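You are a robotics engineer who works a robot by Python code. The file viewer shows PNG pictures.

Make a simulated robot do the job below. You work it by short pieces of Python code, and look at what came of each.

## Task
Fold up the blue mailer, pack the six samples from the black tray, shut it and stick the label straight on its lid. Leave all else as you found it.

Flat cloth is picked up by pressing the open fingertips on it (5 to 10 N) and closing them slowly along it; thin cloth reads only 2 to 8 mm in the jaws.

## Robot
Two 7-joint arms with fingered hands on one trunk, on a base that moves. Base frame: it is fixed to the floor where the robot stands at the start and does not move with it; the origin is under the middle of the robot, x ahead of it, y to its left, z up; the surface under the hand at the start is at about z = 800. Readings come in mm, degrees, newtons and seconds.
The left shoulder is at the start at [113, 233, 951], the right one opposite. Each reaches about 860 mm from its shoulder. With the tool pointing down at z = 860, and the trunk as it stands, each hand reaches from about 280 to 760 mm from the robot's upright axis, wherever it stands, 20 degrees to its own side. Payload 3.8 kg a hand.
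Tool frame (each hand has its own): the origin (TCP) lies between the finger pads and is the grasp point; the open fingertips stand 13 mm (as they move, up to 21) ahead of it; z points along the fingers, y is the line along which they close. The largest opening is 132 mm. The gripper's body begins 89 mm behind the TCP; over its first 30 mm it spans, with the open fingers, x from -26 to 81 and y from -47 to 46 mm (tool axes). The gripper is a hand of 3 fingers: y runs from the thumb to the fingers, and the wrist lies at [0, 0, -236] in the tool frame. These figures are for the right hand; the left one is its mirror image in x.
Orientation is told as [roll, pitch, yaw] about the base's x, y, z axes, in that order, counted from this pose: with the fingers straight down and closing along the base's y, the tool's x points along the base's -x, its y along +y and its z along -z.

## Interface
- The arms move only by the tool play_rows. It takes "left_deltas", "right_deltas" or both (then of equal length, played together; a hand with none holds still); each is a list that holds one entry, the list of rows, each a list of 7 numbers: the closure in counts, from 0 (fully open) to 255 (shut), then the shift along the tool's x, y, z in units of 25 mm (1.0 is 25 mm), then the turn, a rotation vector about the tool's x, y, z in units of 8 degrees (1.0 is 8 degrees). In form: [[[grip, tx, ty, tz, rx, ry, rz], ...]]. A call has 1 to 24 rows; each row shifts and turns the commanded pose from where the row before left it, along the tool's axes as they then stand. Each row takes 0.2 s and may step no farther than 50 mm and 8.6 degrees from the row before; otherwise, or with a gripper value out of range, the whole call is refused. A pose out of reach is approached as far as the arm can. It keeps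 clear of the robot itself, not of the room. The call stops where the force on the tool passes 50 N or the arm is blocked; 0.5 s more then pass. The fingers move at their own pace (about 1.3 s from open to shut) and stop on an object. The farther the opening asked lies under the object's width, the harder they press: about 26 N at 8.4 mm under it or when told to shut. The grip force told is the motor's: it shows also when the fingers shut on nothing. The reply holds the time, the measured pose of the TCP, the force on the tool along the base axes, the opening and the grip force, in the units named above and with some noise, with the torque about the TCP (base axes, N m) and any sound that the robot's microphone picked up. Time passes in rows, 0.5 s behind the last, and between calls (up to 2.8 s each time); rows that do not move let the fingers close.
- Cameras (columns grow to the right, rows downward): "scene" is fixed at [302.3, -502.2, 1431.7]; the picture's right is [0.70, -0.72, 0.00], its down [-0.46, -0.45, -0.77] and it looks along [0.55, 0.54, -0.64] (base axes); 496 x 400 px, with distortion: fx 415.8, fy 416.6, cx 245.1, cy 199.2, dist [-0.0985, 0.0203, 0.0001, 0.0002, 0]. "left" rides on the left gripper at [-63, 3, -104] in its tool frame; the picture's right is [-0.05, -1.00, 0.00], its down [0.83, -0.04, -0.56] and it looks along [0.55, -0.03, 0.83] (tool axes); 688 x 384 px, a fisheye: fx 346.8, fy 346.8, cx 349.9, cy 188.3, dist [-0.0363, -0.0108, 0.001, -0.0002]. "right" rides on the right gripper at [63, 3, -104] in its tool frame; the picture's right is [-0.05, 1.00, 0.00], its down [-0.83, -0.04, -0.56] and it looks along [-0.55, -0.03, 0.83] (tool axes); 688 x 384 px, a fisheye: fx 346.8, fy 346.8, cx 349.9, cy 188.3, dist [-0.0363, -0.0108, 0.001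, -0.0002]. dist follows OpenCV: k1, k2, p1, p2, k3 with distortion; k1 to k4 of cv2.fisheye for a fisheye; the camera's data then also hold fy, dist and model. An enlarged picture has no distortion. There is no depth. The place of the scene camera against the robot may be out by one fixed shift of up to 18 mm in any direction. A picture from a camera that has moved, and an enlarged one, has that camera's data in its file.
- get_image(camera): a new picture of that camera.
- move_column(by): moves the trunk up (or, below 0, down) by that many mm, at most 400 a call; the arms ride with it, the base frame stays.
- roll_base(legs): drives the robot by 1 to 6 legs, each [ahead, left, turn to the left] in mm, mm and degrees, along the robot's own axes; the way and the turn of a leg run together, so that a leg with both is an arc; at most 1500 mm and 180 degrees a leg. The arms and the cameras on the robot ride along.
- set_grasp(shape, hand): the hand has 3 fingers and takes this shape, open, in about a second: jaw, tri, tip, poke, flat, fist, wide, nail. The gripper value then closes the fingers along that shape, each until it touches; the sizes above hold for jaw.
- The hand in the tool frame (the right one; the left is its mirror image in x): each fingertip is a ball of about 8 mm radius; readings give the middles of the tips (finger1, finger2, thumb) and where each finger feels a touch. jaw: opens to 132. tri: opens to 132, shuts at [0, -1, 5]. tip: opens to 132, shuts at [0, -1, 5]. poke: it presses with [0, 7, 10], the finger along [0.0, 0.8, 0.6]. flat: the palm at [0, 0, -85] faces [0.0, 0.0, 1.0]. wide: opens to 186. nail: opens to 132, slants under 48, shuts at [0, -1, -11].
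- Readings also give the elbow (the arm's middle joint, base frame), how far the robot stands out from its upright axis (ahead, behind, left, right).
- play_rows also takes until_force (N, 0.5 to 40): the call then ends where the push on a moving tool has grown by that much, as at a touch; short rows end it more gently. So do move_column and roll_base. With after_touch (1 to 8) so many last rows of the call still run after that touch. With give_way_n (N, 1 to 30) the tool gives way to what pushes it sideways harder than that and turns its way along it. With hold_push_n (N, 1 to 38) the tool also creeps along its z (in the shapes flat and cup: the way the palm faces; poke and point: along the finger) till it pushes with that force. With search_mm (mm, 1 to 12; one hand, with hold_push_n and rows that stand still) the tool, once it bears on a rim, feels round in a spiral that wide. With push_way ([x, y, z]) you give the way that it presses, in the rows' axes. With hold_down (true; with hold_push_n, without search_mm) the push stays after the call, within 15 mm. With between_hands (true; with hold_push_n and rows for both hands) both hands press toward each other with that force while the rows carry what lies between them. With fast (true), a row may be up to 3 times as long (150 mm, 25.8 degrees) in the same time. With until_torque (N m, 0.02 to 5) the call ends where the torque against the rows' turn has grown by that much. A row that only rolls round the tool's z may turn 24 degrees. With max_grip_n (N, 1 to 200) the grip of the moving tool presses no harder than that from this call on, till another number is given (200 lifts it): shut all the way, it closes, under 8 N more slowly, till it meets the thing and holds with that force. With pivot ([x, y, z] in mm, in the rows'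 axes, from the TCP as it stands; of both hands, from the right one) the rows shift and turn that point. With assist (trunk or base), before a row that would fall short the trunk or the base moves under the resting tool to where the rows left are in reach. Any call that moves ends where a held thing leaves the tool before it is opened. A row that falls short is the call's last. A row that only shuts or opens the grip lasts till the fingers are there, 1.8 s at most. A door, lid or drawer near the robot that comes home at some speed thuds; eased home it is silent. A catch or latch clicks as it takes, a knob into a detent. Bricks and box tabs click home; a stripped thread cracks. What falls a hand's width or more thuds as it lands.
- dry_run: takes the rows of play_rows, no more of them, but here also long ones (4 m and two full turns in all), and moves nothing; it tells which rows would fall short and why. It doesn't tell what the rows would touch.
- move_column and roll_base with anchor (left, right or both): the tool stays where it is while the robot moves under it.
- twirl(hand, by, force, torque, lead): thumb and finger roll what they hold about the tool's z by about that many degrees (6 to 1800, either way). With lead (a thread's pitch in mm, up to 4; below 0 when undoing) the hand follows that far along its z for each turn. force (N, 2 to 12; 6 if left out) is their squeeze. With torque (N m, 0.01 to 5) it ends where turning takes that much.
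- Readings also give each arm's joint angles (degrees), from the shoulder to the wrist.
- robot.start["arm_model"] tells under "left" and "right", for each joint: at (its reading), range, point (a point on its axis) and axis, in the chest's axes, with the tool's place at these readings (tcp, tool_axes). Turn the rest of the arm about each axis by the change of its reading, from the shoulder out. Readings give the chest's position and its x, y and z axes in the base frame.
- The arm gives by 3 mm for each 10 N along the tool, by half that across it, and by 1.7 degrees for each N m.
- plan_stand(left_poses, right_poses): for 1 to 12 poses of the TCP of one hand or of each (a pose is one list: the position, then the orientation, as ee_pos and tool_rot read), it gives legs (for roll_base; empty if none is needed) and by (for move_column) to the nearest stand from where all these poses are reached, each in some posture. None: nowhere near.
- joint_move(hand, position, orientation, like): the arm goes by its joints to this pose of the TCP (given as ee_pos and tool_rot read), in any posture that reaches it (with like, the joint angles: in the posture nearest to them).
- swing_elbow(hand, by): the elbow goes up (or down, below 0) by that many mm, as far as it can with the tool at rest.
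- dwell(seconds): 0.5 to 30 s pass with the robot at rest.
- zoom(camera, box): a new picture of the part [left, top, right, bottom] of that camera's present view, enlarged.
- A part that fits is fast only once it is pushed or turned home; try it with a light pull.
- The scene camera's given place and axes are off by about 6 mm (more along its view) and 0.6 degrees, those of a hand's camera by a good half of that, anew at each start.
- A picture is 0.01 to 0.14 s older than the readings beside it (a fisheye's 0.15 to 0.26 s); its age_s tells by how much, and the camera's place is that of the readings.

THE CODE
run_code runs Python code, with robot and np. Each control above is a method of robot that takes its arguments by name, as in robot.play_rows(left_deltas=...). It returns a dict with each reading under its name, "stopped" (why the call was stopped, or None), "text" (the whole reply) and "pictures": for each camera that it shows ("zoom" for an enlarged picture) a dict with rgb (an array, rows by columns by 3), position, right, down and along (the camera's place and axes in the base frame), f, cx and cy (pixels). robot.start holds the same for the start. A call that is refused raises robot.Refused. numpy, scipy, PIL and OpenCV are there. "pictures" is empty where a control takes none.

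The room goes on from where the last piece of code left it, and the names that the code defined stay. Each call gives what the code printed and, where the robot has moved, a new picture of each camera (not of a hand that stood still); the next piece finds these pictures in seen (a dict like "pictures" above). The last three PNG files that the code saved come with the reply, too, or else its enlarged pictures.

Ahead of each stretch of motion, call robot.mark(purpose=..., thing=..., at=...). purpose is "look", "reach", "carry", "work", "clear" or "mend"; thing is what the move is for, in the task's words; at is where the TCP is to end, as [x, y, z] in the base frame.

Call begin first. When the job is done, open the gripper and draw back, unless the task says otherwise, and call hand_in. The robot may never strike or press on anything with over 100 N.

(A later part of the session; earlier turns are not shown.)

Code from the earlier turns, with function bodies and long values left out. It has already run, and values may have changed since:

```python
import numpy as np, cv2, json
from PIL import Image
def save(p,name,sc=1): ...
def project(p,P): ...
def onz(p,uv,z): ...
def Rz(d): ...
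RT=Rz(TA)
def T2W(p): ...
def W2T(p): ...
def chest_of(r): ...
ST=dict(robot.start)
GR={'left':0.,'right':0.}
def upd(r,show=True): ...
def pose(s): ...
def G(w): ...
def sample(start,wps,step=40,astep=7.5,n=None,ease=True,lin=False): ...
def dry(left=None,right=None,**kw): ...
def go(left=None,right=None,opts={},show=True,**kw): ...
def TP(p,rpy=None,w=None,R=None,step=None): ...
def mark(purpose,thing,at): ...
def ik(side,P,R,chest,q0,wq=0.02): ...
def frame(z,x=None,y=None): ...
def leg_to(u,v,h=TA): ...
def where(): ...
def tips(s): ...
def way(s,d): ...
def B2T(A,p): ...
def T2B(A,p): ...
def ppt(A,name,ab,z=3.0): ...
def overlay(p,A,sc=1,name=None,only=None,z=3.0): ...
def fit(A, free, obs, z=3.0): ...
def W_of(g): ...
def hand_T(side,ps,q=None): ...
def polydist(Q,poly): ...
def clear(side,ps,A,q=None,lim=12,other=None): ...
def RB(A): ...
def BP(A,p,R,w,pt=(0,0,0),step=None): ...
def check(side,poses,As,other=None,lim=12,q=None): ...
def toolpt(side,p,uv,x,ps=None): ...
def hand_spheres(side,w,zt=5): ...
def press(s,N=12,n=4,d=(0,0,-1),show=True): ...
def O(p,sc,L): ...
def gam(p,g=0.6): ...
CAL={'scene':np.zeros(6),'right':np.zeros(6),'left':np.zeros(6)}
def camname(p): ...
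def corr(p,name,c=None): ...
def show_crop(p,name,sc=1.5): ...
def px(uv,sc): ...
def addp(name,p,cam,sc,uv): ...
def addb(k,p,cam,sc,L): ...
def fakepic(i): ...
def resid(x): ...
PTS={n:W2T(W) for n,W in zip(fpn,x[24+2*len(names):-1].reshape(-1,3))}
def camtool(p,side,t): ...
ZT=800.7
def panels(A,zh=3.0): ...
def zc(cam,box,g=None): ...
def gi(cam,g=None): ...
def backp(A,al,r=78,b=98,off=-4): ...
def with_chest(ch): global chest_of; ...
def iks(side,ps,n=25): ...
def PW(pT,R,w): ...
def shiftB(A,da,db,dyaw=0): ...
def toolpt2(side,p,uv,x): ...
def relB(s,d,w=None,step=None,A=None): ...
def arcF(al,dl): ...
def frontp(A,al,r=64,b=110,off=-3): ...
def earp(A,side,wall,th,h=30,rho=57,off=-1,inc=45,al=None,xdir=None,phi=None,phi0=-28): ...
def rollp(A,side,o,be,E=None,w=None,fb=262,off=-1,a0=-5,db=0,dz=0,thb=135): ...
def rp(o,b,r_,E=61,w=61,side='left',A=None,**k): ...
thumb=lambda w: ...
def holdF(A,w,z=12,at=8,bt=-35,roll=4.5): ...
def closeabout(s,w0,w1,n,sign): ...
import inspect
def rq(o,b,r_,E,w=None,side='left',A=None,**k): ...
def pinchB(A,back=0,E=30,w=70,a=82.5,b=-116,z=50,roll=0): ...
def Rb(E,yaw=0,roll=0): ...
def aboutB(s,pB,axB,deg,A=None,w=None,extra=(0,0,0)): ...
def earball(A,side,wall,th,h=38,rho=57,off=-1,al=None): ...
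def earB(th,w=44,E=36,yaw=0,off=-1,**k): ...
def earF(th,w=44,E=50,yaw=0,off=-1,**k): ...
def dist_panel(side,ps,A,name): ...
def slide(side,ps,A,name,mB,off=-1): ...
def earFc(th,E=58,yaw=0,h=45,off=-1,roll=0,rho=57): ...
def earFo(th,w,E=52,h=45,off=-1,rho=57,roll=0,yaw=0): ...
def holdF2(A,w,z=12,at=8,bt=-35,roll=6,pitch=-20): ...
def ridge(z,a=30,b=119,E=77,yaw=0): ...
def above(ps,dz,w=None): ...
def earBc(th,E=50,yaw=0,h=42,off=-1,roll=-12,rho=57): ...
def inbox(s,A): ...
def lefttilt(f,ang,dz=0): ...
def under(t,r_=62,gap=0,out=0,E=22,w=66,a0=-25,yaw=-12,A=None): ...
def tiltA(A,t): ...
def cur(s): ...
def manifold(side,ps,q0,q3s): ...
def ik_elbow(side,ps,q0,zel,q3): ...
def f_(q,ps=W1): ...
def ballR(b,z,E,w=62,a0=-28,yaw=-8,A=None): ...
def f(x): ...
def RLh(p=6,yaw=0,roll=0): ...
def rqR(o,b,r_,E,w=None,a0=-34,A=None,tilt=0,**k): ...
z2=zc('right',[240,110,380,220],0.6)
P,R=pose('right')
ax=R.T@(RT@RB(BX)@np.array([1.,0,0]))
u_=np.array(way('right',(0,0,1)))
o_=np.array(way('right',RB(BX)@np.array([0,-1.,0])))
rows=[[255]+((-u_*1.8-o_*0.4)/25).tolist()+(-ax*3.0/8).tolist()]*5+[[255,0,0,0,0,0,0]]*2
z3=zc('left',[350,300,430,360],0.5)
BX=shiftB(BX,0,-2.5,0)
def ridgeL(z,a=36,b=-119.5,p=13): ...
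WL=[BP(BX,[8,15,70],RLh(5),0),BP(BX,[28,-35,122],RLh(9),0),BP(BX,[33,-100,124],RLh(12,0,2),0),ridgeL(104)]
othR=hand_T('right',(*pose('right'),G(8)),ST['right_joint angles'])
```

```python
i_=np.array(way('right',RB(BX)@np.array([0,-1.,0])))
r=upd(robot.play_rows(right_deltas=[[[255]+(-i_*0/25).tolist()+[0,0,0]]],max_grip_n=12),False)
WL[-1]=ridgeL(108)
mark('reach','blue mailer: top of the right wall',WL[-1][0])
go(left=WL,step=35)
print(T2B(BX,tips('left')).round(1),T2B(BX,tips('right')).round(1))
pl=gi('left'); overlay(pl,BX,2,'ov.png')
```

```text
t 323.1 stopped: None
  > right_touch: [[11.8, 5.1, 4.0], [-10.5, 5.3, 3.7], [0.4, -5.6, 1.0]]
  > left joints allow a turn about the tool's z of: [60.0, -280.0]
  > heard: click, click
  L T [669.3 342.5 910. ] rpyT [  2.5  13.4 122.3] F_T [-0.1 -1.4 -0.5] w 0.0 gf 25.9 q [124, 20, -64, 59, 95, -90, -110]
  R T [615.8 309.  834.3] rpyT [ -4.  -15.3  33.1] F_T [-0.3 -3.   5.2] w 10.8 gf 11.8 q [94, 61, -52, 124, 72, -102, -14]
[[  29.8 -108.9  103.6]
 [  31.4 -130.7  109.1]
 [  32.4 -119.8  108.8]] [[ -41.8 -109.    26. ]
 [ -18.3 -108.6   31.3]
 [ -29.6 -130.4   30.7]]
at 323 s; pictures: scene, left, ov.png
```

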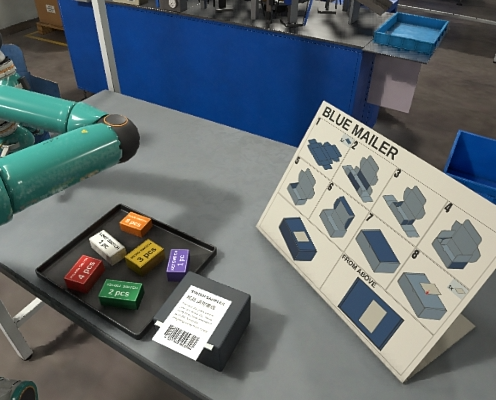

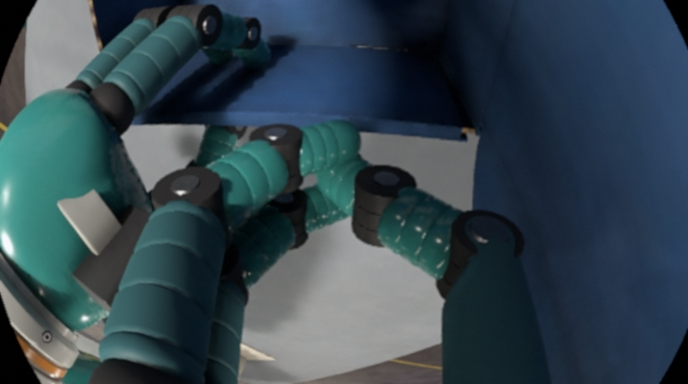

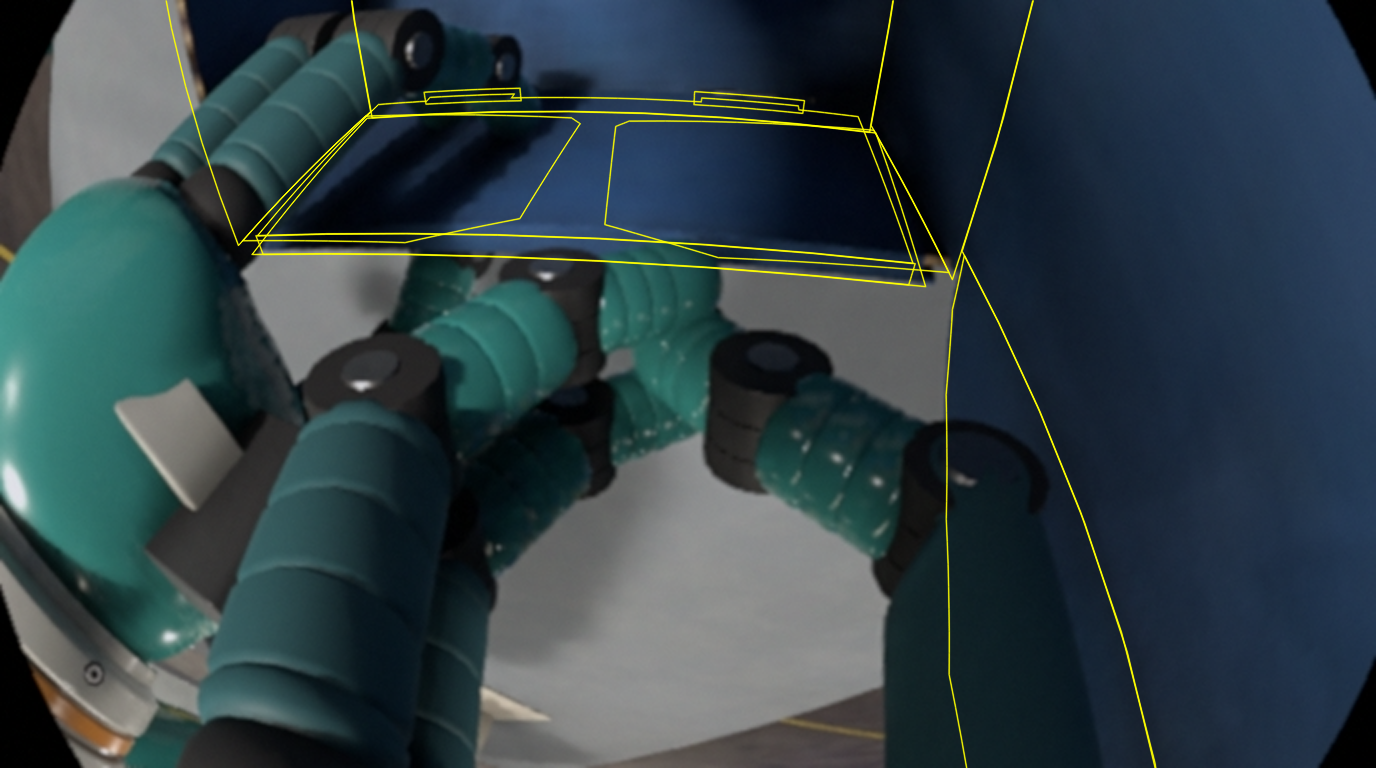

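```python
z1=zc('left',[330,20,440,80],0.45); save(z1,'z1.png')
z2=zc('scene',[255,95,496,385]); save(z2,'z2.png')
z3=zc('scene',[30,195,230,345]); save(z3,'z3.png')
print(where())
```

```text
robot T [123.2 204.2] 29.2 chest [ 163.  227. 1045.]
None
at 323 s; pictures: z1.png, z2.png, z3.png
```

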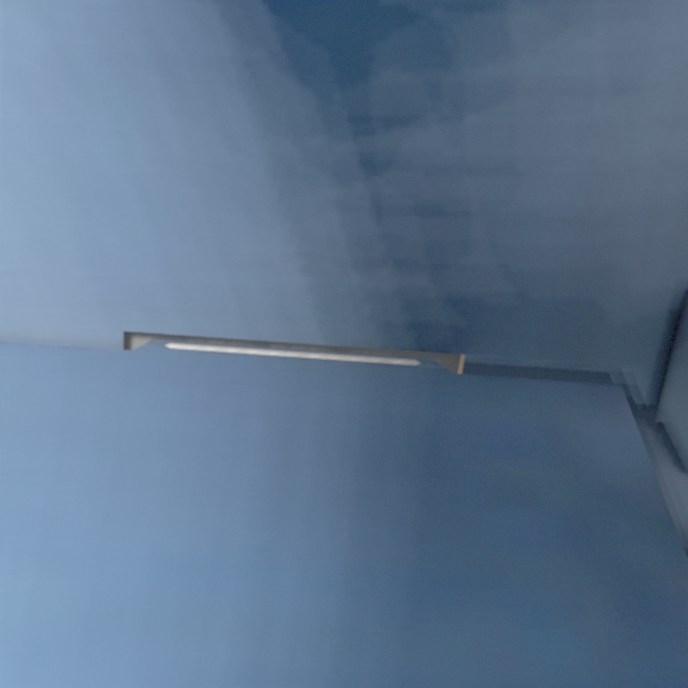

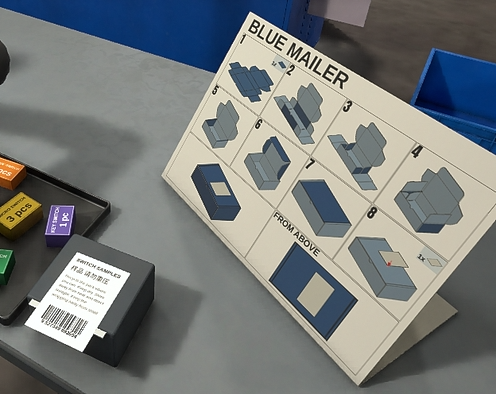

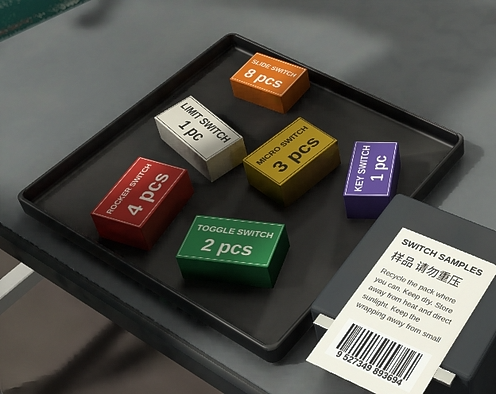

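```python
z1=zc('scene',[340,235,470,350]); save(z1,'z1.png',2)
z2=zc('scene',[270,160,420,280]); save(z2,'z2.png',2)
print(PTS.keys())
for k,v in PTS.items(): print(k,np.array(v).round(1).tolist() if not isinstance(v,dict) else v)
```

```text
dict_keys([('red', 0), ('red', 1), ('red', 2), ('red', 3), ('green', 0), ('green', 1), ('green', 2), ('green', 3), ('white', 0), ('white', 1), ('white', 2), ('white', 3), ('yellow', 0), ('yellow', 1), ('yellow', 2), ('yellow', 3), ('purple', 0), ('purple', 1), ('purple', 2), ('purple', 3), ('orange', 0), ('orange', 1), ('orange', 2), ('orange', 3), ('label', 0), ('label', 1), ('label', 2), ('label', 3)])
('red', 0) [424.7, -24.8, 836.8]
('red', 1) [481.7, -12.6, 837.9]
('red', 2) [491.9, -53.8, 837.1]
('red', 3) [433.0, -67.2, 836.4]
('green', 0) [428.0, -106.8, 834.5]
('green', 1) [463.1, -91.9, 835.9]
('green', 2) [491.3, -154.0, 834.6]
('green', 3) [455.5, -169.2, 833.4]
('white', 0) [504.8, -60.2, 837.1]
('white', 1) [519.2, 12.0, 837.5]
('white', 2) [554.7, 6.6, 836.0]
('white', 3) [541.3, -65.2, 835.3]
('yellow', 0) [517.0, -126.8, 836.2]
('yellow', 1) [521.7, -83.3, 836.5]
('yellow', 2) [581.7, -90.6, 837.2]
('yellow', 3) [577.1, -134.3, 836.0]
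('purple', 0) [533.2, -175.4, 837.6]
('purple', 1) [583.3, -147.4, 836.5]
('purple', 2) [600.5, -176.8, 835.5]
('purple', 3) [551.3, -204.4, 835.4]
('orange', 0) [596.1, -56.4, 831.2]
('orange', 1) [589.2, -3.4, 831.7]
('orange', 2) [627.2, 0.2, 833.3]
('orange', 3) [634.2, -52.2, 831.3]
('label', 0) [401.2, -339.3, 876.4]
('label', 1) [394.9, -264.4, 876.2]
('label', 2) [506.1, -254.6, 878.7]
('label', 3) [512.1, -329.5, 878.5]
at 323 s; pictures: z1.png, z2.png
```

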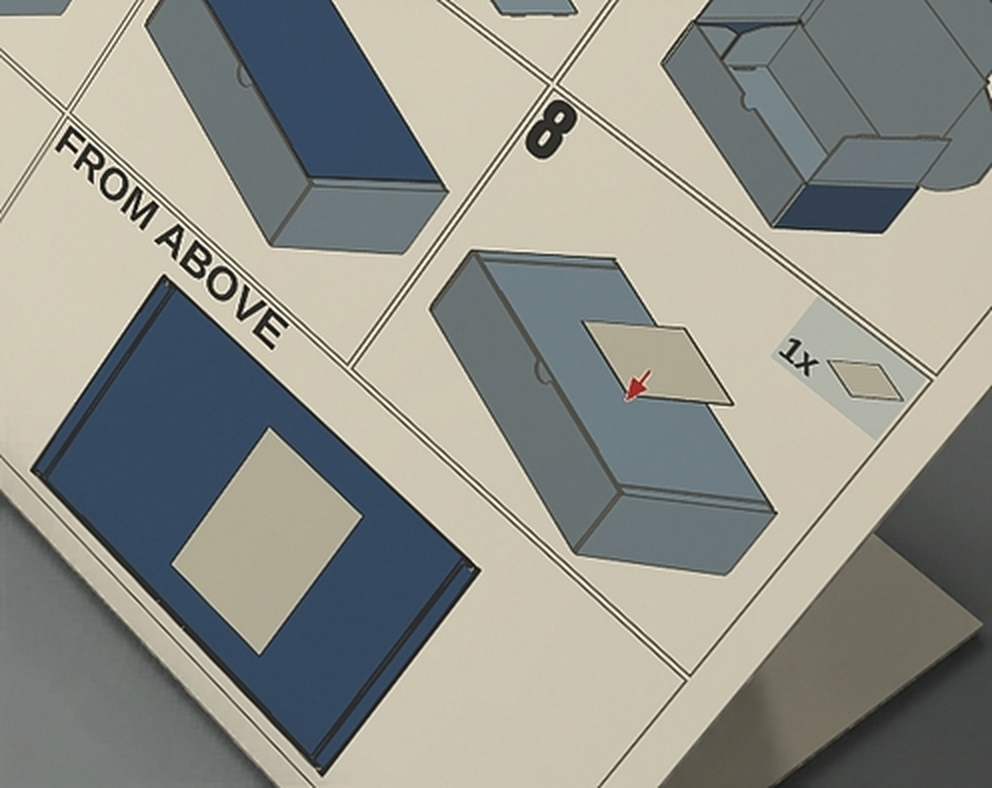

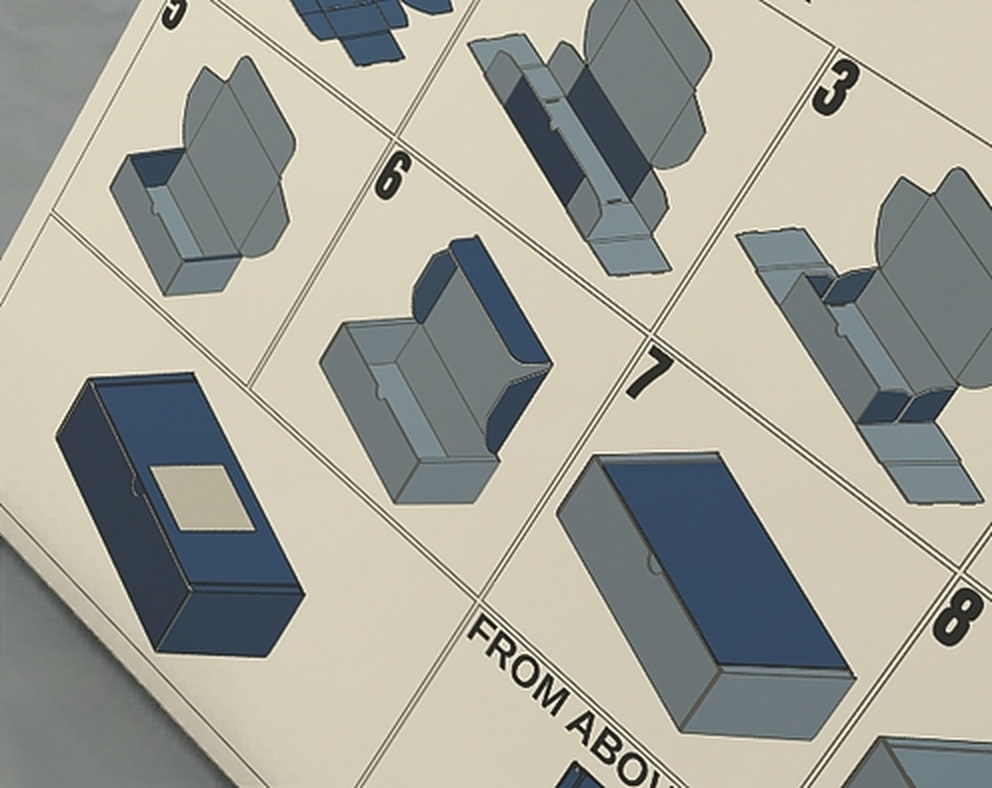

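```python
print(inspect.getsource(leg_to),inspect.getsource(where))
obs=O(z1_ if False else zc('left',[330,20,440,80],0.45),1,[('base',(26.8,-118.5),(124,340)),('base',(59.6,-118.5),(462,364))])
print(T2B(BX,tips('right')).round(1))
pl=gi('left')
obs+=O(pl,2,[('B',(156.5,-122),(958,262)),('F',(-156,-122),(238,246))])
A=fit(dict(BX),['u','v','yaw'],obs)
rp_=np.array([123.2,204.2]); h0=29.2
rel_=Rz(-h0)[:2,:2]@(np.array([A['u'],A['v']])-rp_); dy=A['yaw']-h0; print(rel_,dy)
h1=-dy; r1=np.array([548,222])-Rz(h1)[:2,:2]@rel_; print(r1,h1,leg_to(r1[0],r1[1],13.5+h1))
el=W2T(ST['right_elbow']); print(el)
for t in np.linspace(0,1,5):
    h=h0+(h1-h0)*t; rr=rp_+(r1-rp_)*t; f_=lambda p:(rr+Rz(h-h0)[:2,:2]@(np.array(p[:2])-rp_)).round()
    print(f_(el),[f_(B2T(A,c)) for c in([84,128,0],[84,-128,0],[-84,-128,0],[-84,128,0])],f_(W2T(pose('right')[0])))
```

```text
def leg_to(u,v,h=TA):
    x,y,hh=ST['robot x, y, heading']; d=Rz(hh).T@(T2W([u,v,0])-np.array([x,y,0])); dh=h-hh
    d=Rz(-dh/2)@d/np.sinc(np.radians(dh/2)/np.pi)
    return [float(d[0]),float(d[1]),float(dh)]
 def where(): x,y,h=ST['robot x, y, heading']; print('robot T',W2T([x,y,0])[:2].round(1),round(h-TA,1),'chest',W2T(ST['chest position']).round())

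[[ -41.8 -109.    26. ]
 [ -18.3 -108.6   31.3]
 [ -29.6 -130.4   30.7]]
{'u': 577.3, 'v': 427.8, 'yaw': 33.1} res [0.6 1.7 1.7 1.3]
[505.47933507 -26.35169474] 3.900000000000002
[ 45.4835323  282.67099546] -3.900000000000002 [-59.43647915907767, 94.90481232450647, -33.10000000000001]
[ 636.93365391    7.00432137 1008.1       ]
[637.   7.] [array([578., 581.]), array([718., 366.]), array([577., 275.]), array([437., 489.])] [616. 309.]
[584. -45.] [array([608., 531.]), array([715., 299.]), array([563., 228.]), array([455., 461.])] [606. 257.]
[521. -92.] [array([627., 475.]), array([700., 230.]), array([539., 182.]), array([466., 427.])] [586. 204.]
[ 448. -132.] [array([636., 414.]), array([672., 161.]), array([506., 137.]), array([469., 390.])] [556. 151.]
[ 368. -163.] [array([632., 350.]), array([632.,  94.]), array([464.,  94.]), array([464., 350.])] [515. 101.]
at 323 s; pictures: 463_zoom.png
```

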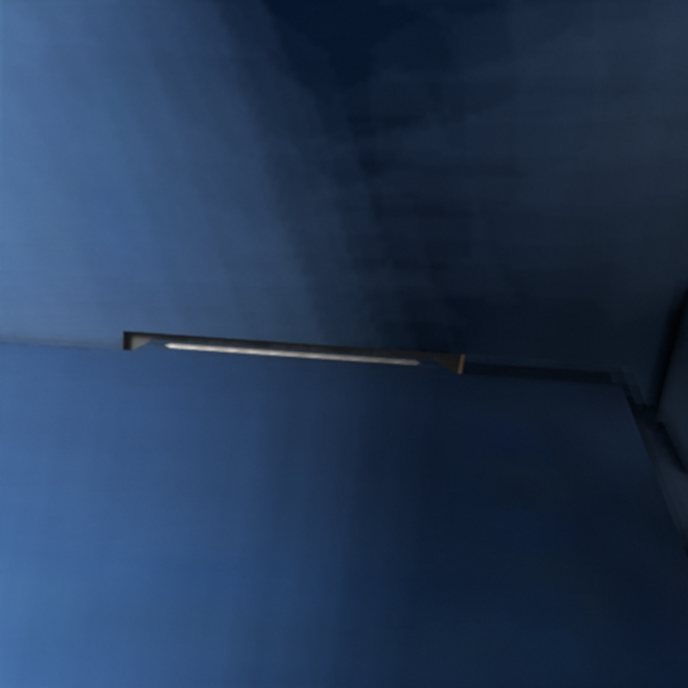

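```python
BX.update(u=A['u'],v=A['v'],yaw=A['yaw'])
WL=[BP(BX,[22,-60,150],RLh(10),0),BP(BX,[-30,110,195],RLh(6,0,-10),25),BP(BX,[-60,215,215],RLh(4,10,-18),45)]
mark('clear','blue mailer',WL[-1][0])
go(left=WL,step=45)
u_=np.array(way('right',(0,0,1)))
r=upd(robot.play_rows(right_deltas=[[[255]+(u_*2.0/25).tolist()+[0,0,0]]],max_grip_n=20))
mark('carry','blue mailer: beside the tray',T2W([515,101,834]))
r=upd(robot.roll_base(legs=[leg_to(r1[0],r1[1],13.5+h1)])); where()
```

```text
t 325.6 stopped: None
  > right_touch: [[12.4, 4.7, 4.0], [-11.1, 4.8, 3.7], [-0.5, -4.3, 1.9]]
  > left joints allow a turn about the tool's z of: [80.0, -260.0]
  L T [ 408.9  574.5 1015.7] rpyT [-18.1   3.7 131.9] F_T [ 0.   1.3 -0.2] w 44.5 gf 0.0 q [124, 79, -53, 128, 103, -103, -87]
  R T [616.  309.  833.9] rpyT [ -4.  -15.3  33.1] F_T [ 0.2 -1.   5.3] w 10.8 gf 12.0 q [94, 61, -52, 124, 72, -102, -14]
t 326.3 stopped: None
  > right_touch: [[11.9, 5.9, 4.0], [-11.3, 5.4, 4.2], [-0.2, -4.1, 1.9]]
  > right joints allow a turn about the tool's z of: [190.0, -160.0]
  L T [ 408.9  575.  1016.4] rpyT [-18.    3.7 131.9] F_T [ 0.5 -0.1  0.4] w 44.3 gf 0.1 q [124, 79, -53, 127, 103, -103, -87]
  R T [615.4 309.9 834.7] rpyT [ -4.  -15.3  33.3] F_T [ 1.4 -0.6  2.5] w 11.2 gf 20.1 q [96, 62, -54, 124, 73, -100, -13]
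t 328.3 stopped: None
  > right_touch: [[12.2, 6.1, 4.1], [-10.5, 5.5, 3.6], [-0.3, -4.4, 1.7]]
  L T [ 488.   438.7 1015.6] rpyT [-18.    3.7  98.8] F_T [ 0.6 -0.8  0.1] w 44.3 gf 0.0 q [124, 79, -53, 127, 103, -103, -87]
  R T [513.6 103.4 834.2] rpyT [ -3.8 -15.1   0.3] F_T [-1.4  0.1  4.1] w 10.8 gf 20.3 q [96, 62, -54, 125, 74, -100, -13]
robot T [ 45.6 281.1] -3.8 chest [  91.  281. 1043.]
at 328 s; pictures: scene, right, left
```

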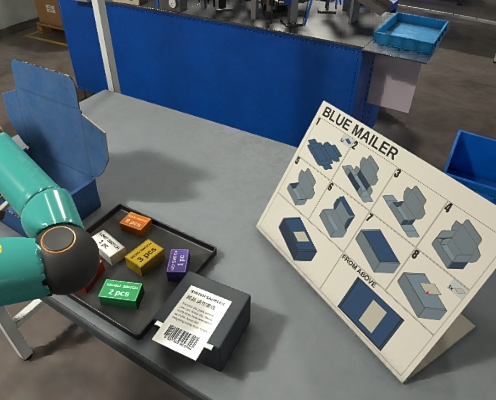

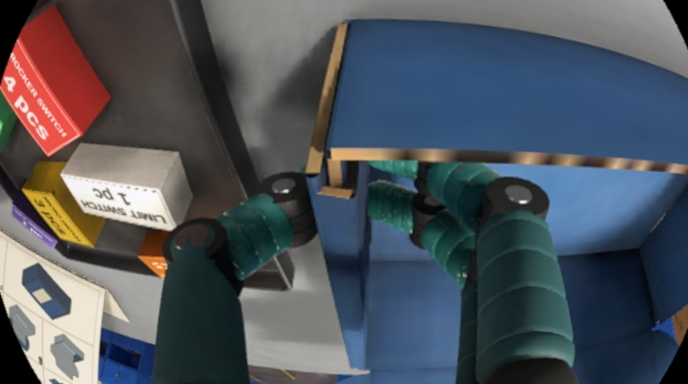

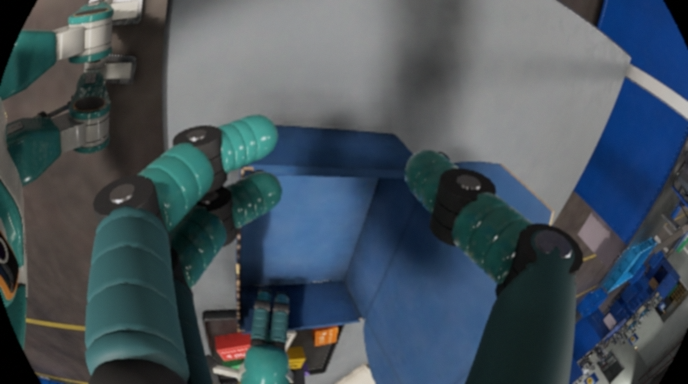

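```python
BX.update(u=547.5,v=222.,yaw=0.)
pB,RBr=inbox('right',BX); print(pB)
mark('clear','blue mailer',T2W([480,40,960]))
u_=np.array(way('right',(0,0,1)))
r=upd(robot.play_rows(right_deltas=[[[G(36)]+(u_*0.5/25).tolist()+[0,0,0]]*3]),False); GR['right']=G(36)
WR=[BP(BX,pB+[0,0,70],RBr,40),TP([545,60,965],rpy=[0,-4,6],w=58)]
go(right=WR,step=35,show=False)
pr0=gi('right')
print(leg_to(-55,215,13.5))
mark('reach','red sample',T2W([458,-40,900]))
r=upd(robot.roll_base(legs=[leg_to(-55,215,13.5)])); where()
overlay(pr0,BX,2,'ov.png')
```

```text
[ -33.88121864 -118.64625099   33.5       ]
[-98.20159977134422, -69.67296845516275, 3.8000000000000007]
t 334.1 stopped: None
  L T [ 377.4  404.1 1015.2] rpyT [-18.    3.6 102.9] F_T [0.8 0.5 0.2] w 44.6 gf 0.1 q [124, 79, -53, 128, 103, -103, -87]
  R T [459.8  28.8 965.4] rpyT [ 0.  -3.9 10.2] F_T [ 0.5  0.6 -0.6] w 57.4 gf 0.0 q [115, 70, -56, 103, 100, -105, -38]
robot T [-56.6 220.8] 0.1 chest [ -10.  219. 1043.]
at 334 s; pictures: scene, right, left, ov.png
```

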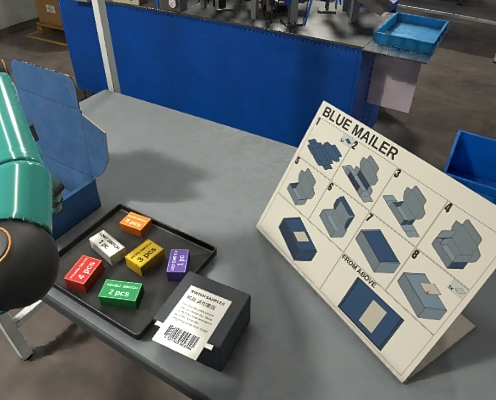

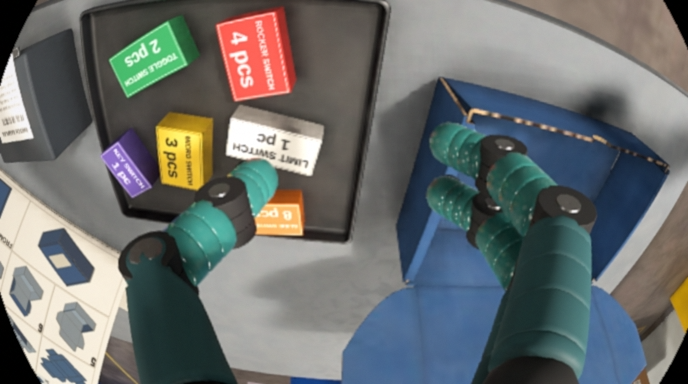

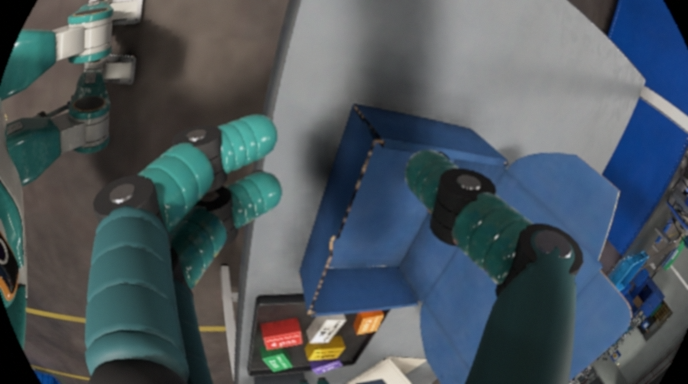

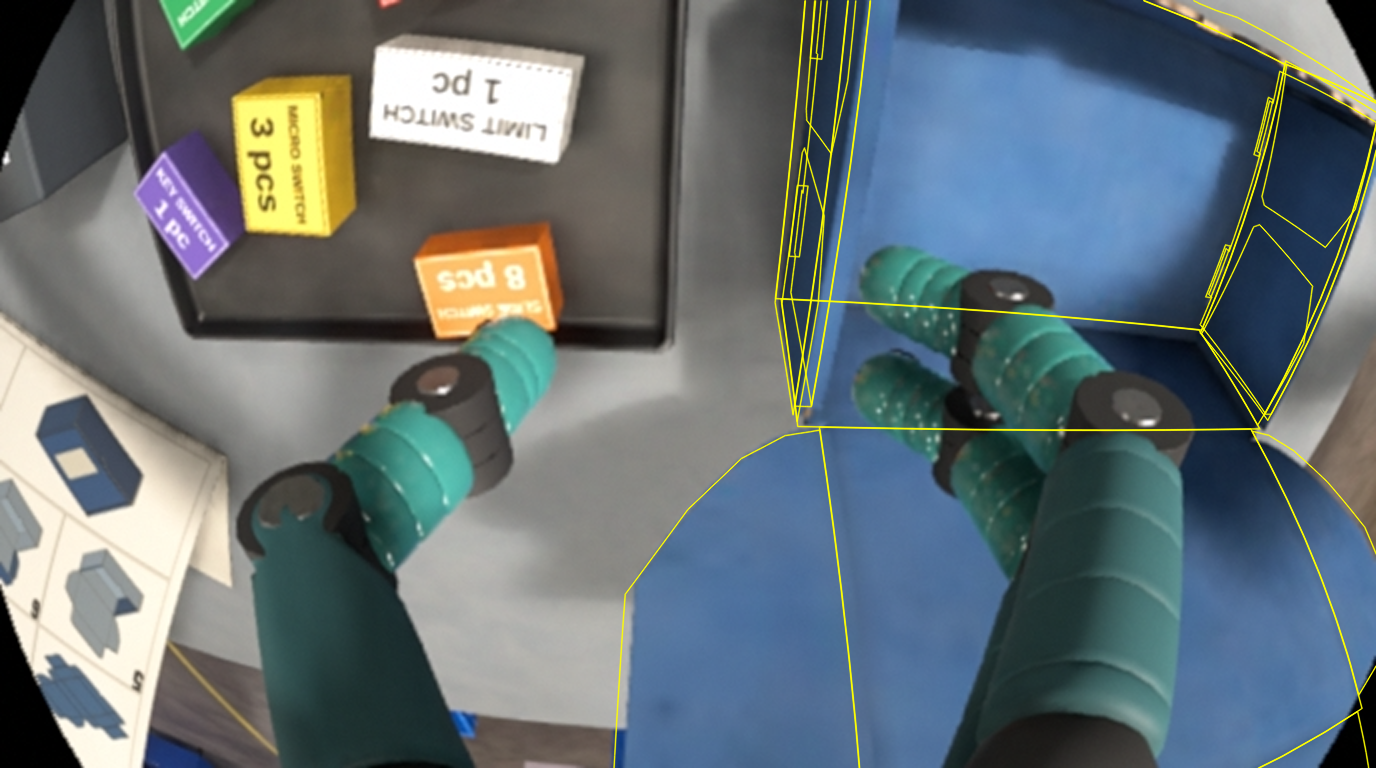

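```python
def drawS(p,sc,name,names=('red','green','white','yellow','purple','orange','label'),im=None,P=None):
    P=P or PTS
    if im is None: im=cv2.resize(p['rgb'],None,fx=sc,fy=sc,interpolation=cv2.INTER_CUBIC).copy()
    for n in names:
        W=np.array([P[(n,i)] for i in range(4)])@RT.T; uv=(project(p,W)+.5)*sc-.5
        for a,b in zip(uv,np.roll(uv,-1,0)):
            if max(abs(a).max(),abs(b).max())<4000: cv2.line(im,tuple(np.round(a*8).astype(int).tolist()),tuple(np.round(b*8).astype(int).tolist()),(0,255,255),1,cv2.LINE_AA,3)
    Image.fromarray(im).save(name)
z1=zc('right',[90,0,340,250]); drawS(z1,1,'z1.png')
z2=zc('right',[385,50,688,330],0.7); overlay(z2,BX,1,'z2.png',only=['base','F','B','oL','oR'])
```

```text
at 334 s; pictures: z1.png, z2.png
```

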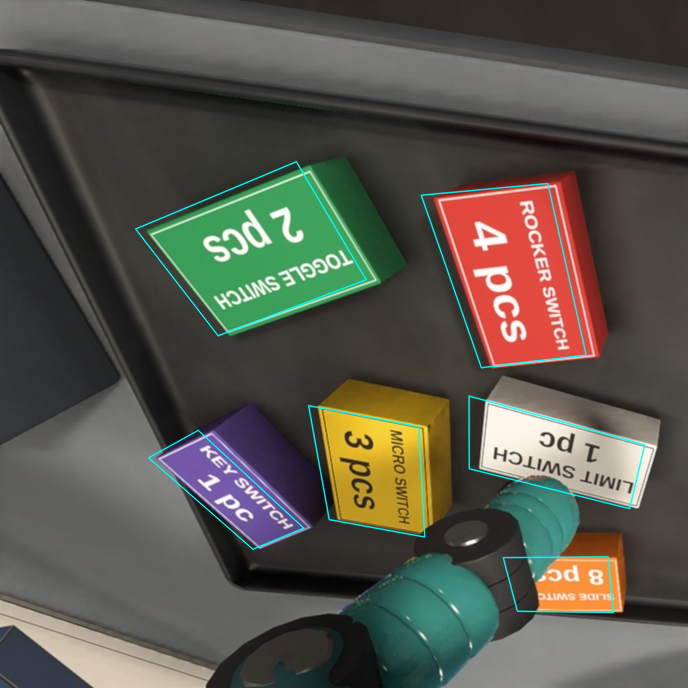

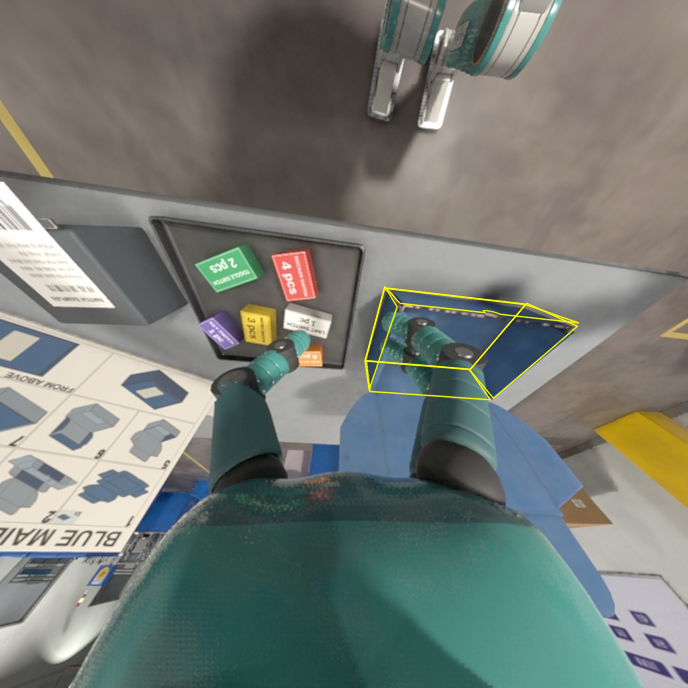

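```python
ps_=[gi('right') for _ in range(5)]
print(np.array([W2T(p['position']) for p in ps_]).round(1), W2T(z1['position']).round(1))
print(CAL)
C={'red':[(562,181),(598,358),(492,366),(434,197)],'green':[(146,229),(313,165),(380,284),(230,335)],'white':[(483,398),(658,446),(642,507),(481,470)],'yellow':[(319,408),(430,428),(436,535),(337,519)],'purple':[(158,458),(208,430),(314,530),(262,548)]}
NEW={}
for n,L in C.items():
    zt=np.mean([PTS[(n,i)][2] for i in range(4)]); Q=np.array([W2T(onz(z1,uv,zt)) for uv in L]); old=np.array([PTS[(n,i)] for i in range(4)])
    print(n,Q.mean(0).round(1),(Q.mean(0)-old.mean(0)).round(1),np.linalg.norm(Q-np.roll(Q,1,0),axis=1).round(1))
```

```text
[[ 388.    23.3 1063.9]
 [ 388.    23.3 1063.9]
 [ 388.    23.3 1063.9]
 [ 388.    23.3 1063.9]
 [ 388.    23.3 1063.9]] [ 388.    23.3 1063.9]
{'scene': array([-11.33673075,  13.3205293 ,   9.97207494,   0.72910623,
         0.54543919,  -0.22041831]), 'right': array([ 2.26654167, -1.63312333, -1.18131132, -0.12734132, -0.66813076,
        0.35425385]), 'left': array([0., 0., 0., 0., 0., 0.])}
red [457.6 -35.  837. ] [-0.2  4.6  0. ] [43.7 60.6 42.2 59.3]
green [ 459.7 -125.8  834.6] [0.2 4.7 0. ] [38.9 68.4 38.7 66.8]
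white [529.8 -20.9 836.5] [-0.2  5.8  0. ] [35.7 74.  33.6 73. ]
yellow [ 549.1 -104.1  836.5] [-0.2  4.7  0. ] [58.9 44.3 59.1 45.1]
purple [ 566.9 -171.5  836.2] [-0.2  4.5  0. ] [55.8 31.9 58.6 31.9]
at 334 s; pictures: none, as the robot has not moved
```

```python
SM={}
for n in('red','green','white','yellow','purple','orange'):
    Q=np.array([PTS[(n,i)] for i in range(4)])+[0,4.4,0]; e1=(Q[1]-Q[0]+Q[2]-Q[3])/2; e2=(Q[3]-Q[0]+Q[2]-Q[1])/2
    if np.linalg.norm(e1)>np.linalg.norm(e2): e1,e2=e2,e1
    a1=np.degrees(np.arctan2(e1[1],e1[0]))%180; a2=(np.degrees(np.arctan2(e2[1],e2[0]))+90)%180
    if abs(a1-a2)>90: a2+=180*np.sign(a1-a2)
    SM[n]=dict(c=Q.mean(0),W=np.linalg.norm(e1),L=np.linalg.norm(e2),ya=(0.4*a1+0.6*a2)); print(n,{k:np.round(v,1) for k,v in SM[n].items()})
def Ry_(ya): return frame([0,0,-1],y=[np.cos(np.radians(ya)),np.sin(np.radians(ya)),0])
def pickp(n,ya,dz=0,w=None): s=SM[n]; return TP([s['c'][0],s['c'][1],s['c'][2]-6+dz],R=Ry_(ya),w=s['W']+16 if w is None else w)
def placep(n,ab,ya,dz=0,w=0): s=SM[n]; return BP(BX,[ab[0],ab[1],s['c'][2]-6-ZT+dz],Ry_(ya),w)
SLOT={'red':(-31,71),'green':(-31,0.5),'yellow':(-31,-70.5),'white':(33,63),'purple':(33,-10),'orange':(33,-73)}
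q=ST['right_joint angles']
for n,opts_ in(('red',(102,)),('green',(23,203)),('white',(-11,169)),('yellow',(83,)),('purple',(-61,119)),('orange',(7,187))):
    for ya in opts_:
        q0=np.array(q,float); q0[6]-=ya-100; qq,e,ea=ik('right',*pickp(n,ya)[:2],chest_of(ST),q0); print(n,ya,qq.round(),round(e),round(ea))
for n in SLOT:
    for ya in(0,180):
        q0=np.array(q,float); q0[6]-=ya-100-30; ps=placep(n,SLOT[n],ya,w=SM[n]['W']+6); qq,e,ea=ik('right',*ps[:2],chest_of(ST),q0); print(n,ya,qq.round(),round(e),clear('right',ps,BX,qq,8))
```

```text
red {'c': array([457.8, -35.2, 837. ]), 'W': np.float64(42.8), 'L': np.float64(59.4), 'ya': np.float64(102.4)}
green {'c': array([ 459.5, -126.1,  834.6]), 'W': np.float64(38.5), 'L': np.float64(68.2), 'ya': np.float64(23.6)}
white {'c': array([530. , -22.3, 836.5]), 'W': np.float64(36.5), 'L': np.float64(73.3), 'ya': np.float64(170.2)}
yellow {'c': array([ 549.4, -104.3,  836.5]), 'W': np.float64(43.8), 'L': np.float64(60.5), 'ya': np.float64(83.3)}
purple {'c': array([ 567.1, -171.6,  836.2]), 'W': np.float64(34.2), 'L': np.float64(56.9), 'ya': np.float64(120.1)}
orange {'c': array([611.7, -23.6, 831.9]), 'W': np.float64(38.3), 'L': np.float64(53.1), 'ya': np.float64(6.9)}
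red 102 [ 99.  76. -62. 106.  93. -92. -49.] 0 0
green 23 [ 95.  87. -62. 102.  95. -88.  16.] 0 0
green 203 [  95.   87.  -62.  102.   95.  -88. -164.] 0 0
white -11 [104.  66. -64.  86.  90. -94.  55.] 0 0
white 169 [ 104.   66.  -64.   86.   90.  -94. -125.] 0 0
yellow 83 [102.  71. -63.  78.  91. -93. -52.] 0 0
purple -61 [102.  72. -64.  66.  90. -93.  79.] 0 0
purple 119 [ 102.   72.  -64.   66.   90.  -93. -101.] 0 0
orange 7 [109.  52. -67.  56.  87. -93.  22.] 0 0
orange 187 [ 109.   52.  -67.   56.   87.  -93. -158.] 0 0
red 0 [119.  21. -70.  59.  87. -94.  63.] 0 ['F/th -0']
red 180 [ 119.   21.  -70.   59.   87.  -94. -117.] 0 ['F/f+ -0']
green 0 [115.  33. -69.  73.  87. -94.  64.] 0 ['F/th 3']
green 180 [ 115.   33.  -69.   73.   87.  -94. -116.] 0 ['F/f+ 0']
yellow 0 [111.  44. -67.  82.  88. -95.  62.] 0 ['F/th -0']
yellow 180 [ 111.   44.  -67.   82.   88.  -95. -118.] 0 ['F/f+ -0']
white 0 [124.   8. -71.  22.  87. -92.  40.] 0 ['B/f+ 0', 'lid/f+ 0']
white 180 [ 124.    8.  -71.   22.   87.  -92. -140.] 0 ['B/th 0', 'lid/th 0']
purple 0 [118.  27. -70.  49.  87. -93.  48.] 0 ['B/f+ 0', 'lid/f+ 0']
purple 180 [ 118.   27.  -70.   49.   87.  -93. -132.] 0 ['B/th 0', 'lid/th 0']
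orange 0 [114.  37. -69.  60.  87. -94.  48.] 0 ['B/f- -1', 'lid/f- -0']
orange 180 [ 114.   37.  -69.   60.   87.  -94. -132.] 0 ['B/th -1', 'lid/th -0']
at 334 s; pictures: none, as the robot has not moved
```

```python
SLOT={'red':(-30.5,71),'green':(-30.5,0.5),'yellow':(-30.5,-70.5),'white':(32.5,63),'purple':(32.5,-10),'orange':(32.5,-73)}
YA={'red':102.4,'green':23.6,'white':-9.8,'yellow':83.3,'purple':-59.9,'orange':6.9}
TL={'red':(4,8),'green':(4,0),'yellow':(4,0),'white':(-4,14),'purple':(-4,5),'orange':(-4,0)}
def Rg(n,ya):
    ty,tx=TL[n]; R0=Ry_(ya)
    z=R0@np.array([np.tan(np.radians(tx)),-np.tan(np.radians(ty)),1.]); return frame(z,y=R0[:,1])
def gp(n,xy,ya,dz,w):
    R=Rg(n,ya); c=np.array([xy[0],xy[1],SM[n]['c'][2]-10.5+dz]); return TP(c-R@np.array([0,0,5.]),R=R,w=w)
def pickp(n,dz=0,w=None): return gp(n,SM[n]['c'][:2],YA[n],dz,SM[n]['W']+16 if w is None else w)
def placep(n,dz=0,w=0,db=0): return gp(n,B2T(BX,[SLOT[n][0],SLOT[n][1]+db,0])[:2],BX['yaw'],dz,w)
for n in SLOT:
    ps=placep(n,w=SM[n]['W']+6); q0=np.array(ST['right_joint angles'],float); q0[6]=60; qq,e,ea=ik('right',*ps[:2],chest_of(ST),q0); print(n,qq.round(),round(e),clear('right',ps,BX,qq,8),clear('right',pickp(n),BX,None,25))
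n='red'; mark('reach','red sample',pickp(n)[0])
go(right=[pickp(n,60),pickp(n,22)],step=30)
z1=zc('right',[220,60,480,320]); P2_={k:np.array(v)+[0,4.4,0] for k,v in PTS.items()}; drawS(z1,1,'z1.png',P=P2_)
```

```text
red [116.  24. -66.  60.  91. -91.  60.] 0 ['F/th 5'] ['table/f-tip 14']
green [115.  31. -68.  67.  90. -97.  61.] 0 ['F/th 8'] ['table/f+tip 13']
yellow [112.  42. -67.  76.  91. -97.  59.] 0 ['F/th 5'] ['table/f+tip 15']
white [115.  26. -65.  54.  88. -82.  53.] 0 ['B/f- 4', 'lid/f- 4'] ['table/thtip 15']
purple [115.  33. -68.  61.  85. -88.  53.] 0 ['B/f- 5', 'lid/f- 5'] ['table/thtip 15']
orange [113.  39. -69.  67.  84. -91.  52.] 0 ['base/thtip 8', 'B/f+ 4', 'lid/f+ 4'] ['wR/cam 21', 'table/thtip 10']
t 335.7 stopped: None
  > right joints allow a turn about the tool's z of: [220.0, -120.0]
  L T [ 376.9  403.8 1015.5] rpyT [-18.    3.6 102.9] F_T [ 0.2  0.1 -0.2] w 44.6 gf 0.1 q [124, 79, -53, 128, 103, -103, -87]
  R T [460.  -32.7 853.8] rpyT [-3.8  7.9 12.3] F_T [ 0.9 -0.3 -0.1] w 58.2 gf 0.0 q [106, 71, -66, 98, 96, -102, -50]
at 336 s; pictures: scene, right, z1.png
```

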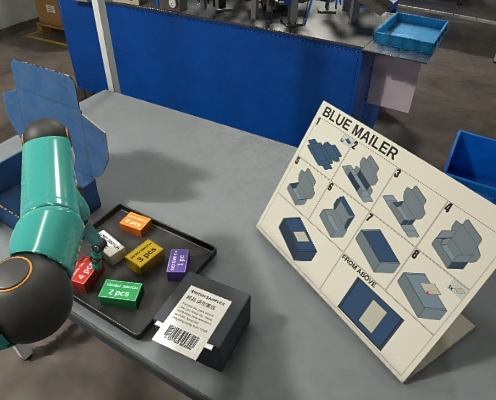

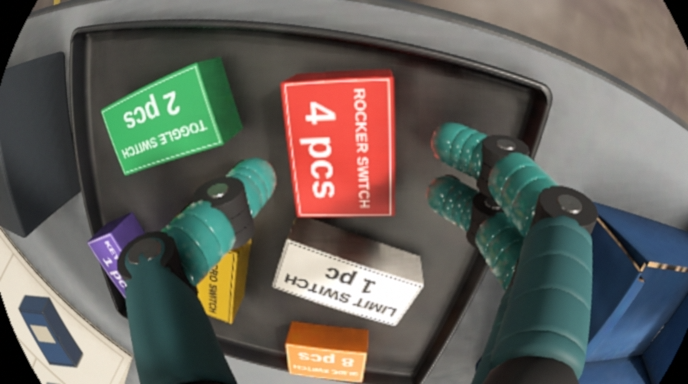

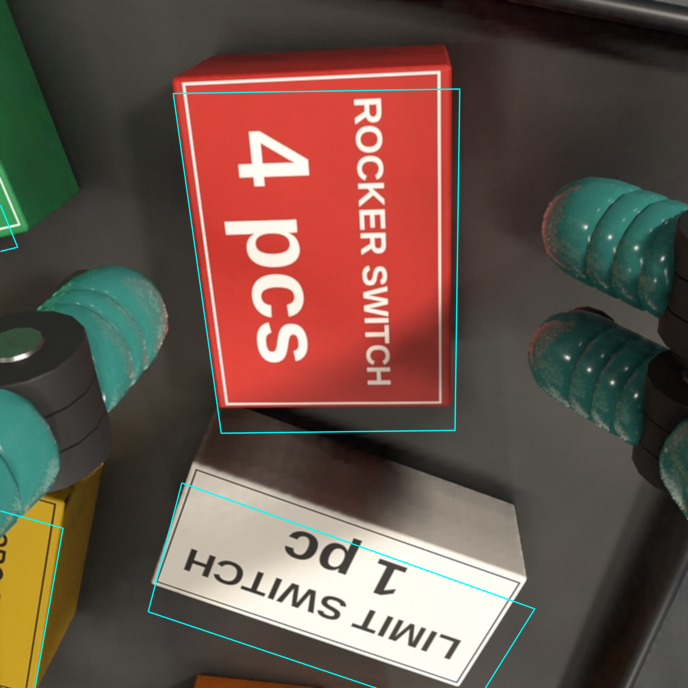

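```python
uv=[(450,64),(450,405),(222,407),(174,78)]
for zt in (837,834,831,828):
    Q=np.array([W2T(onz(z1,x,zt)) for x in uv]); print(zt,Q.mean(0).round(1),np.linalg.norm(Q-np.roll(Q,1,0),axis=1).round(1))
c0=np.array([388,23.3,1063.9]); p0=np.array([457.6,-35.,837.])
for zt in (837,834,831,828): print(zt,(c0+(p0-c0)*(zt-c0[2])/(837-c0[2])).round(1))
```

```text
837 [454.  -36.2 837. ] [41.1 57.3 40.8 57.2]
834 [455.2 -36.3 834. ] [42.  58.7 41.8 58.6]
831 [456.3 -36.5 831. ] [43.  60.1 42.8 60. ]
828 [457.5 -36.6 828. ] [44.  61.4 43.8 61.4]
837 [457.6 -35.  837. ]
834 [458.5 -35.8 834. ]
831 [459.4 -36.5 831. ]
828 [460.4 -37.3 828. ]
at 336 s; pictures: none, as the robot has not moved
```

```python
for n in SM: SM[n]['c']=SM[n]['c']+[0,-1.5,-3]
def shutrows(s,n=3): return [[255,0,0,0,0,0,0]]*n
def pick(n,first=()):
    mark('reach',n+' sample',pickp(n)[0])
    go(right=list(first)+[pickp(n)],step=38,show=False)
    r=upd(robot.play_rows(right_deltas=[shutrows('right',2)],max_grip_n=10)); GR['right']=255
    P,R=pose('right'); T=np.array(ST['right_fingertips']); print('   expected w',round(SM[n]['W'],1),'tips y',T[:,1].round(1))
pick('red')
```

```text
t 337.8 stopped: None
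  > left_mean force: [0.03, 0.0, 0.02]
  > right_mean force: [-0.09, 0.02, -0.07]
  > right_touch: [[10.6, 21.7, 5.7], [-11.5, 22.2, 5.9], [-0.1, -23.5, 2.7]]
  > right joints allow a turn about the tool's z of: [220.0, -120.0]
  L T [ 376.9  404.6 1016.9] rpyT [-18.    3.6 102.8] F_T [-0.2  0.1 -0.5] w 44.6 gf 0.0 q [125, 79, -53, 127, 104, -104, -87]
  R T [457.1 -37.9 826.9] rpyT [-3.9  8.2 12.4] F_T [-0.5 -0.4  0. ] w 41.3 gf 10.2 q [104, 71, -66, 99, 95, -100, -50]
   expected w 42.8 tips y [ 28.   28.3 -28.8]
at 338 s; pictures: scene, right
```

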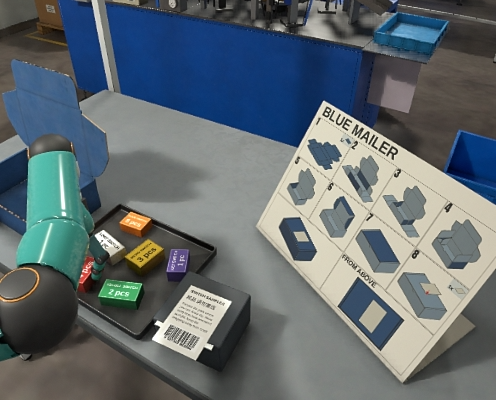

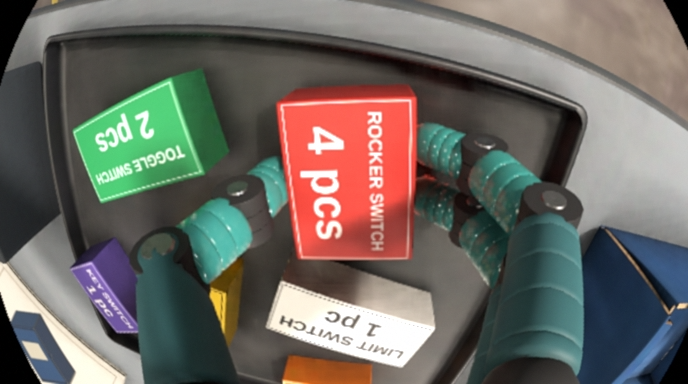

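```python
def carrypath(n):
    s=SM[n]; p0=s['c'][:2]; p1=B2T(BX,[SLOT[n][0],SLOT[n][1],0])[:2]; y0=YA[n]; y1=BX['yaw']
    f=lambda t,dz,ty:gp(n,p0+(p1-p0)*t,y0+(y1-y0)*ty,dz,0)
    tw=np.clip((55-p0[1])/(p1[1]-p0[1]),0.3,0.7)
    return [f(0,42,0),f(0.25*tw,85,0.15),f(tw,118,0.15+0.7*tw),f(0.5+0.5*tw*0.9,118,0.95),f(1,80,1),f(1,30,1),f(1,9,1)]
def carry(n):
    W=carrypath(n); mark('carry',n+' sample',placep(n)[0])
    return go(right=W,step=42,astep=8)
W=carrypath('red'); sq=sample(cur('right'),W,step=42,astep=8)
othL=hand_T('left',(*pose('left'),G(44)),ST['left_joint angles'])
_=check('right',[(p[0],p[1],G(43)) for p in sq],BX,lim=20,other=othL)
```

```text
0 [ -90. -259.   50.]  [106, 72, -65, 99, 96, -102, -50] []
1 [ -88. -255.   83.]  [109, 72, -64, 97, 99, -106, -47] []
2 [ -86. -242.  105.]  [112, 70, -64, 95, 101, -108, -38] []
3 [ -82. -222.  122.]  [115, 67, -64, 92, 103, -109, -29] []
4 [ -77. -192.  137.]  [118, 63, -64, 89, 105, -110, -19] []
5 [ -72. -163.  146.]  [120, 59, -65, 85, 106, -109, -10] []
6 [ -68. -145.  146.]  [121, 57, -65, 84, 106, -108, -1] []
7 [ -66. -130.  146.]  [121, 56, -66, 83, 107, -107, 7] []
8 [ -64. -118.  146.]  [122, 55, -66, 82, 107, -105, 16] []
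9 [ -62. -107.  146.]  [122, 54, -67, 82, 107, -104, 24] []
10 [-60. -95. 146.]  [123, 53, -67, 81, 107, -102, 33] []
11 [-57. -82. 146.]  [123, 52, -68, 81, 107, -101, 41] []
12 [-54. -65. 146.]  [124, 50, -68, 80, 107, -99, 50] []
13 [-50. -43. 145.]  [125, 47, -69, 78, 107, -97, 57] []
14 [-42.   4. 138.]  [127, 39, -70, 71, 105, -96, 59] []
15 [-33.  53. 123.]  [128, 30, -72, 61, 104, -94, 59] []
16 [-30.  70. 102.]  [127, 27, -73, 58, 103, -92, 60] []
17 [-30.  70.  58.]  [123, 27, -74, 60, 100, -88, 60] ['F/thtip 18', 'F/th 19']
18 [-30.  70.  37.]  [121, 27, -75, 61, 99, -87, 60] ['base/f-tip 17', 'F/thtip 16', 'F/th 8']
at 338 s; pictures: none, as the robot has not moved
```

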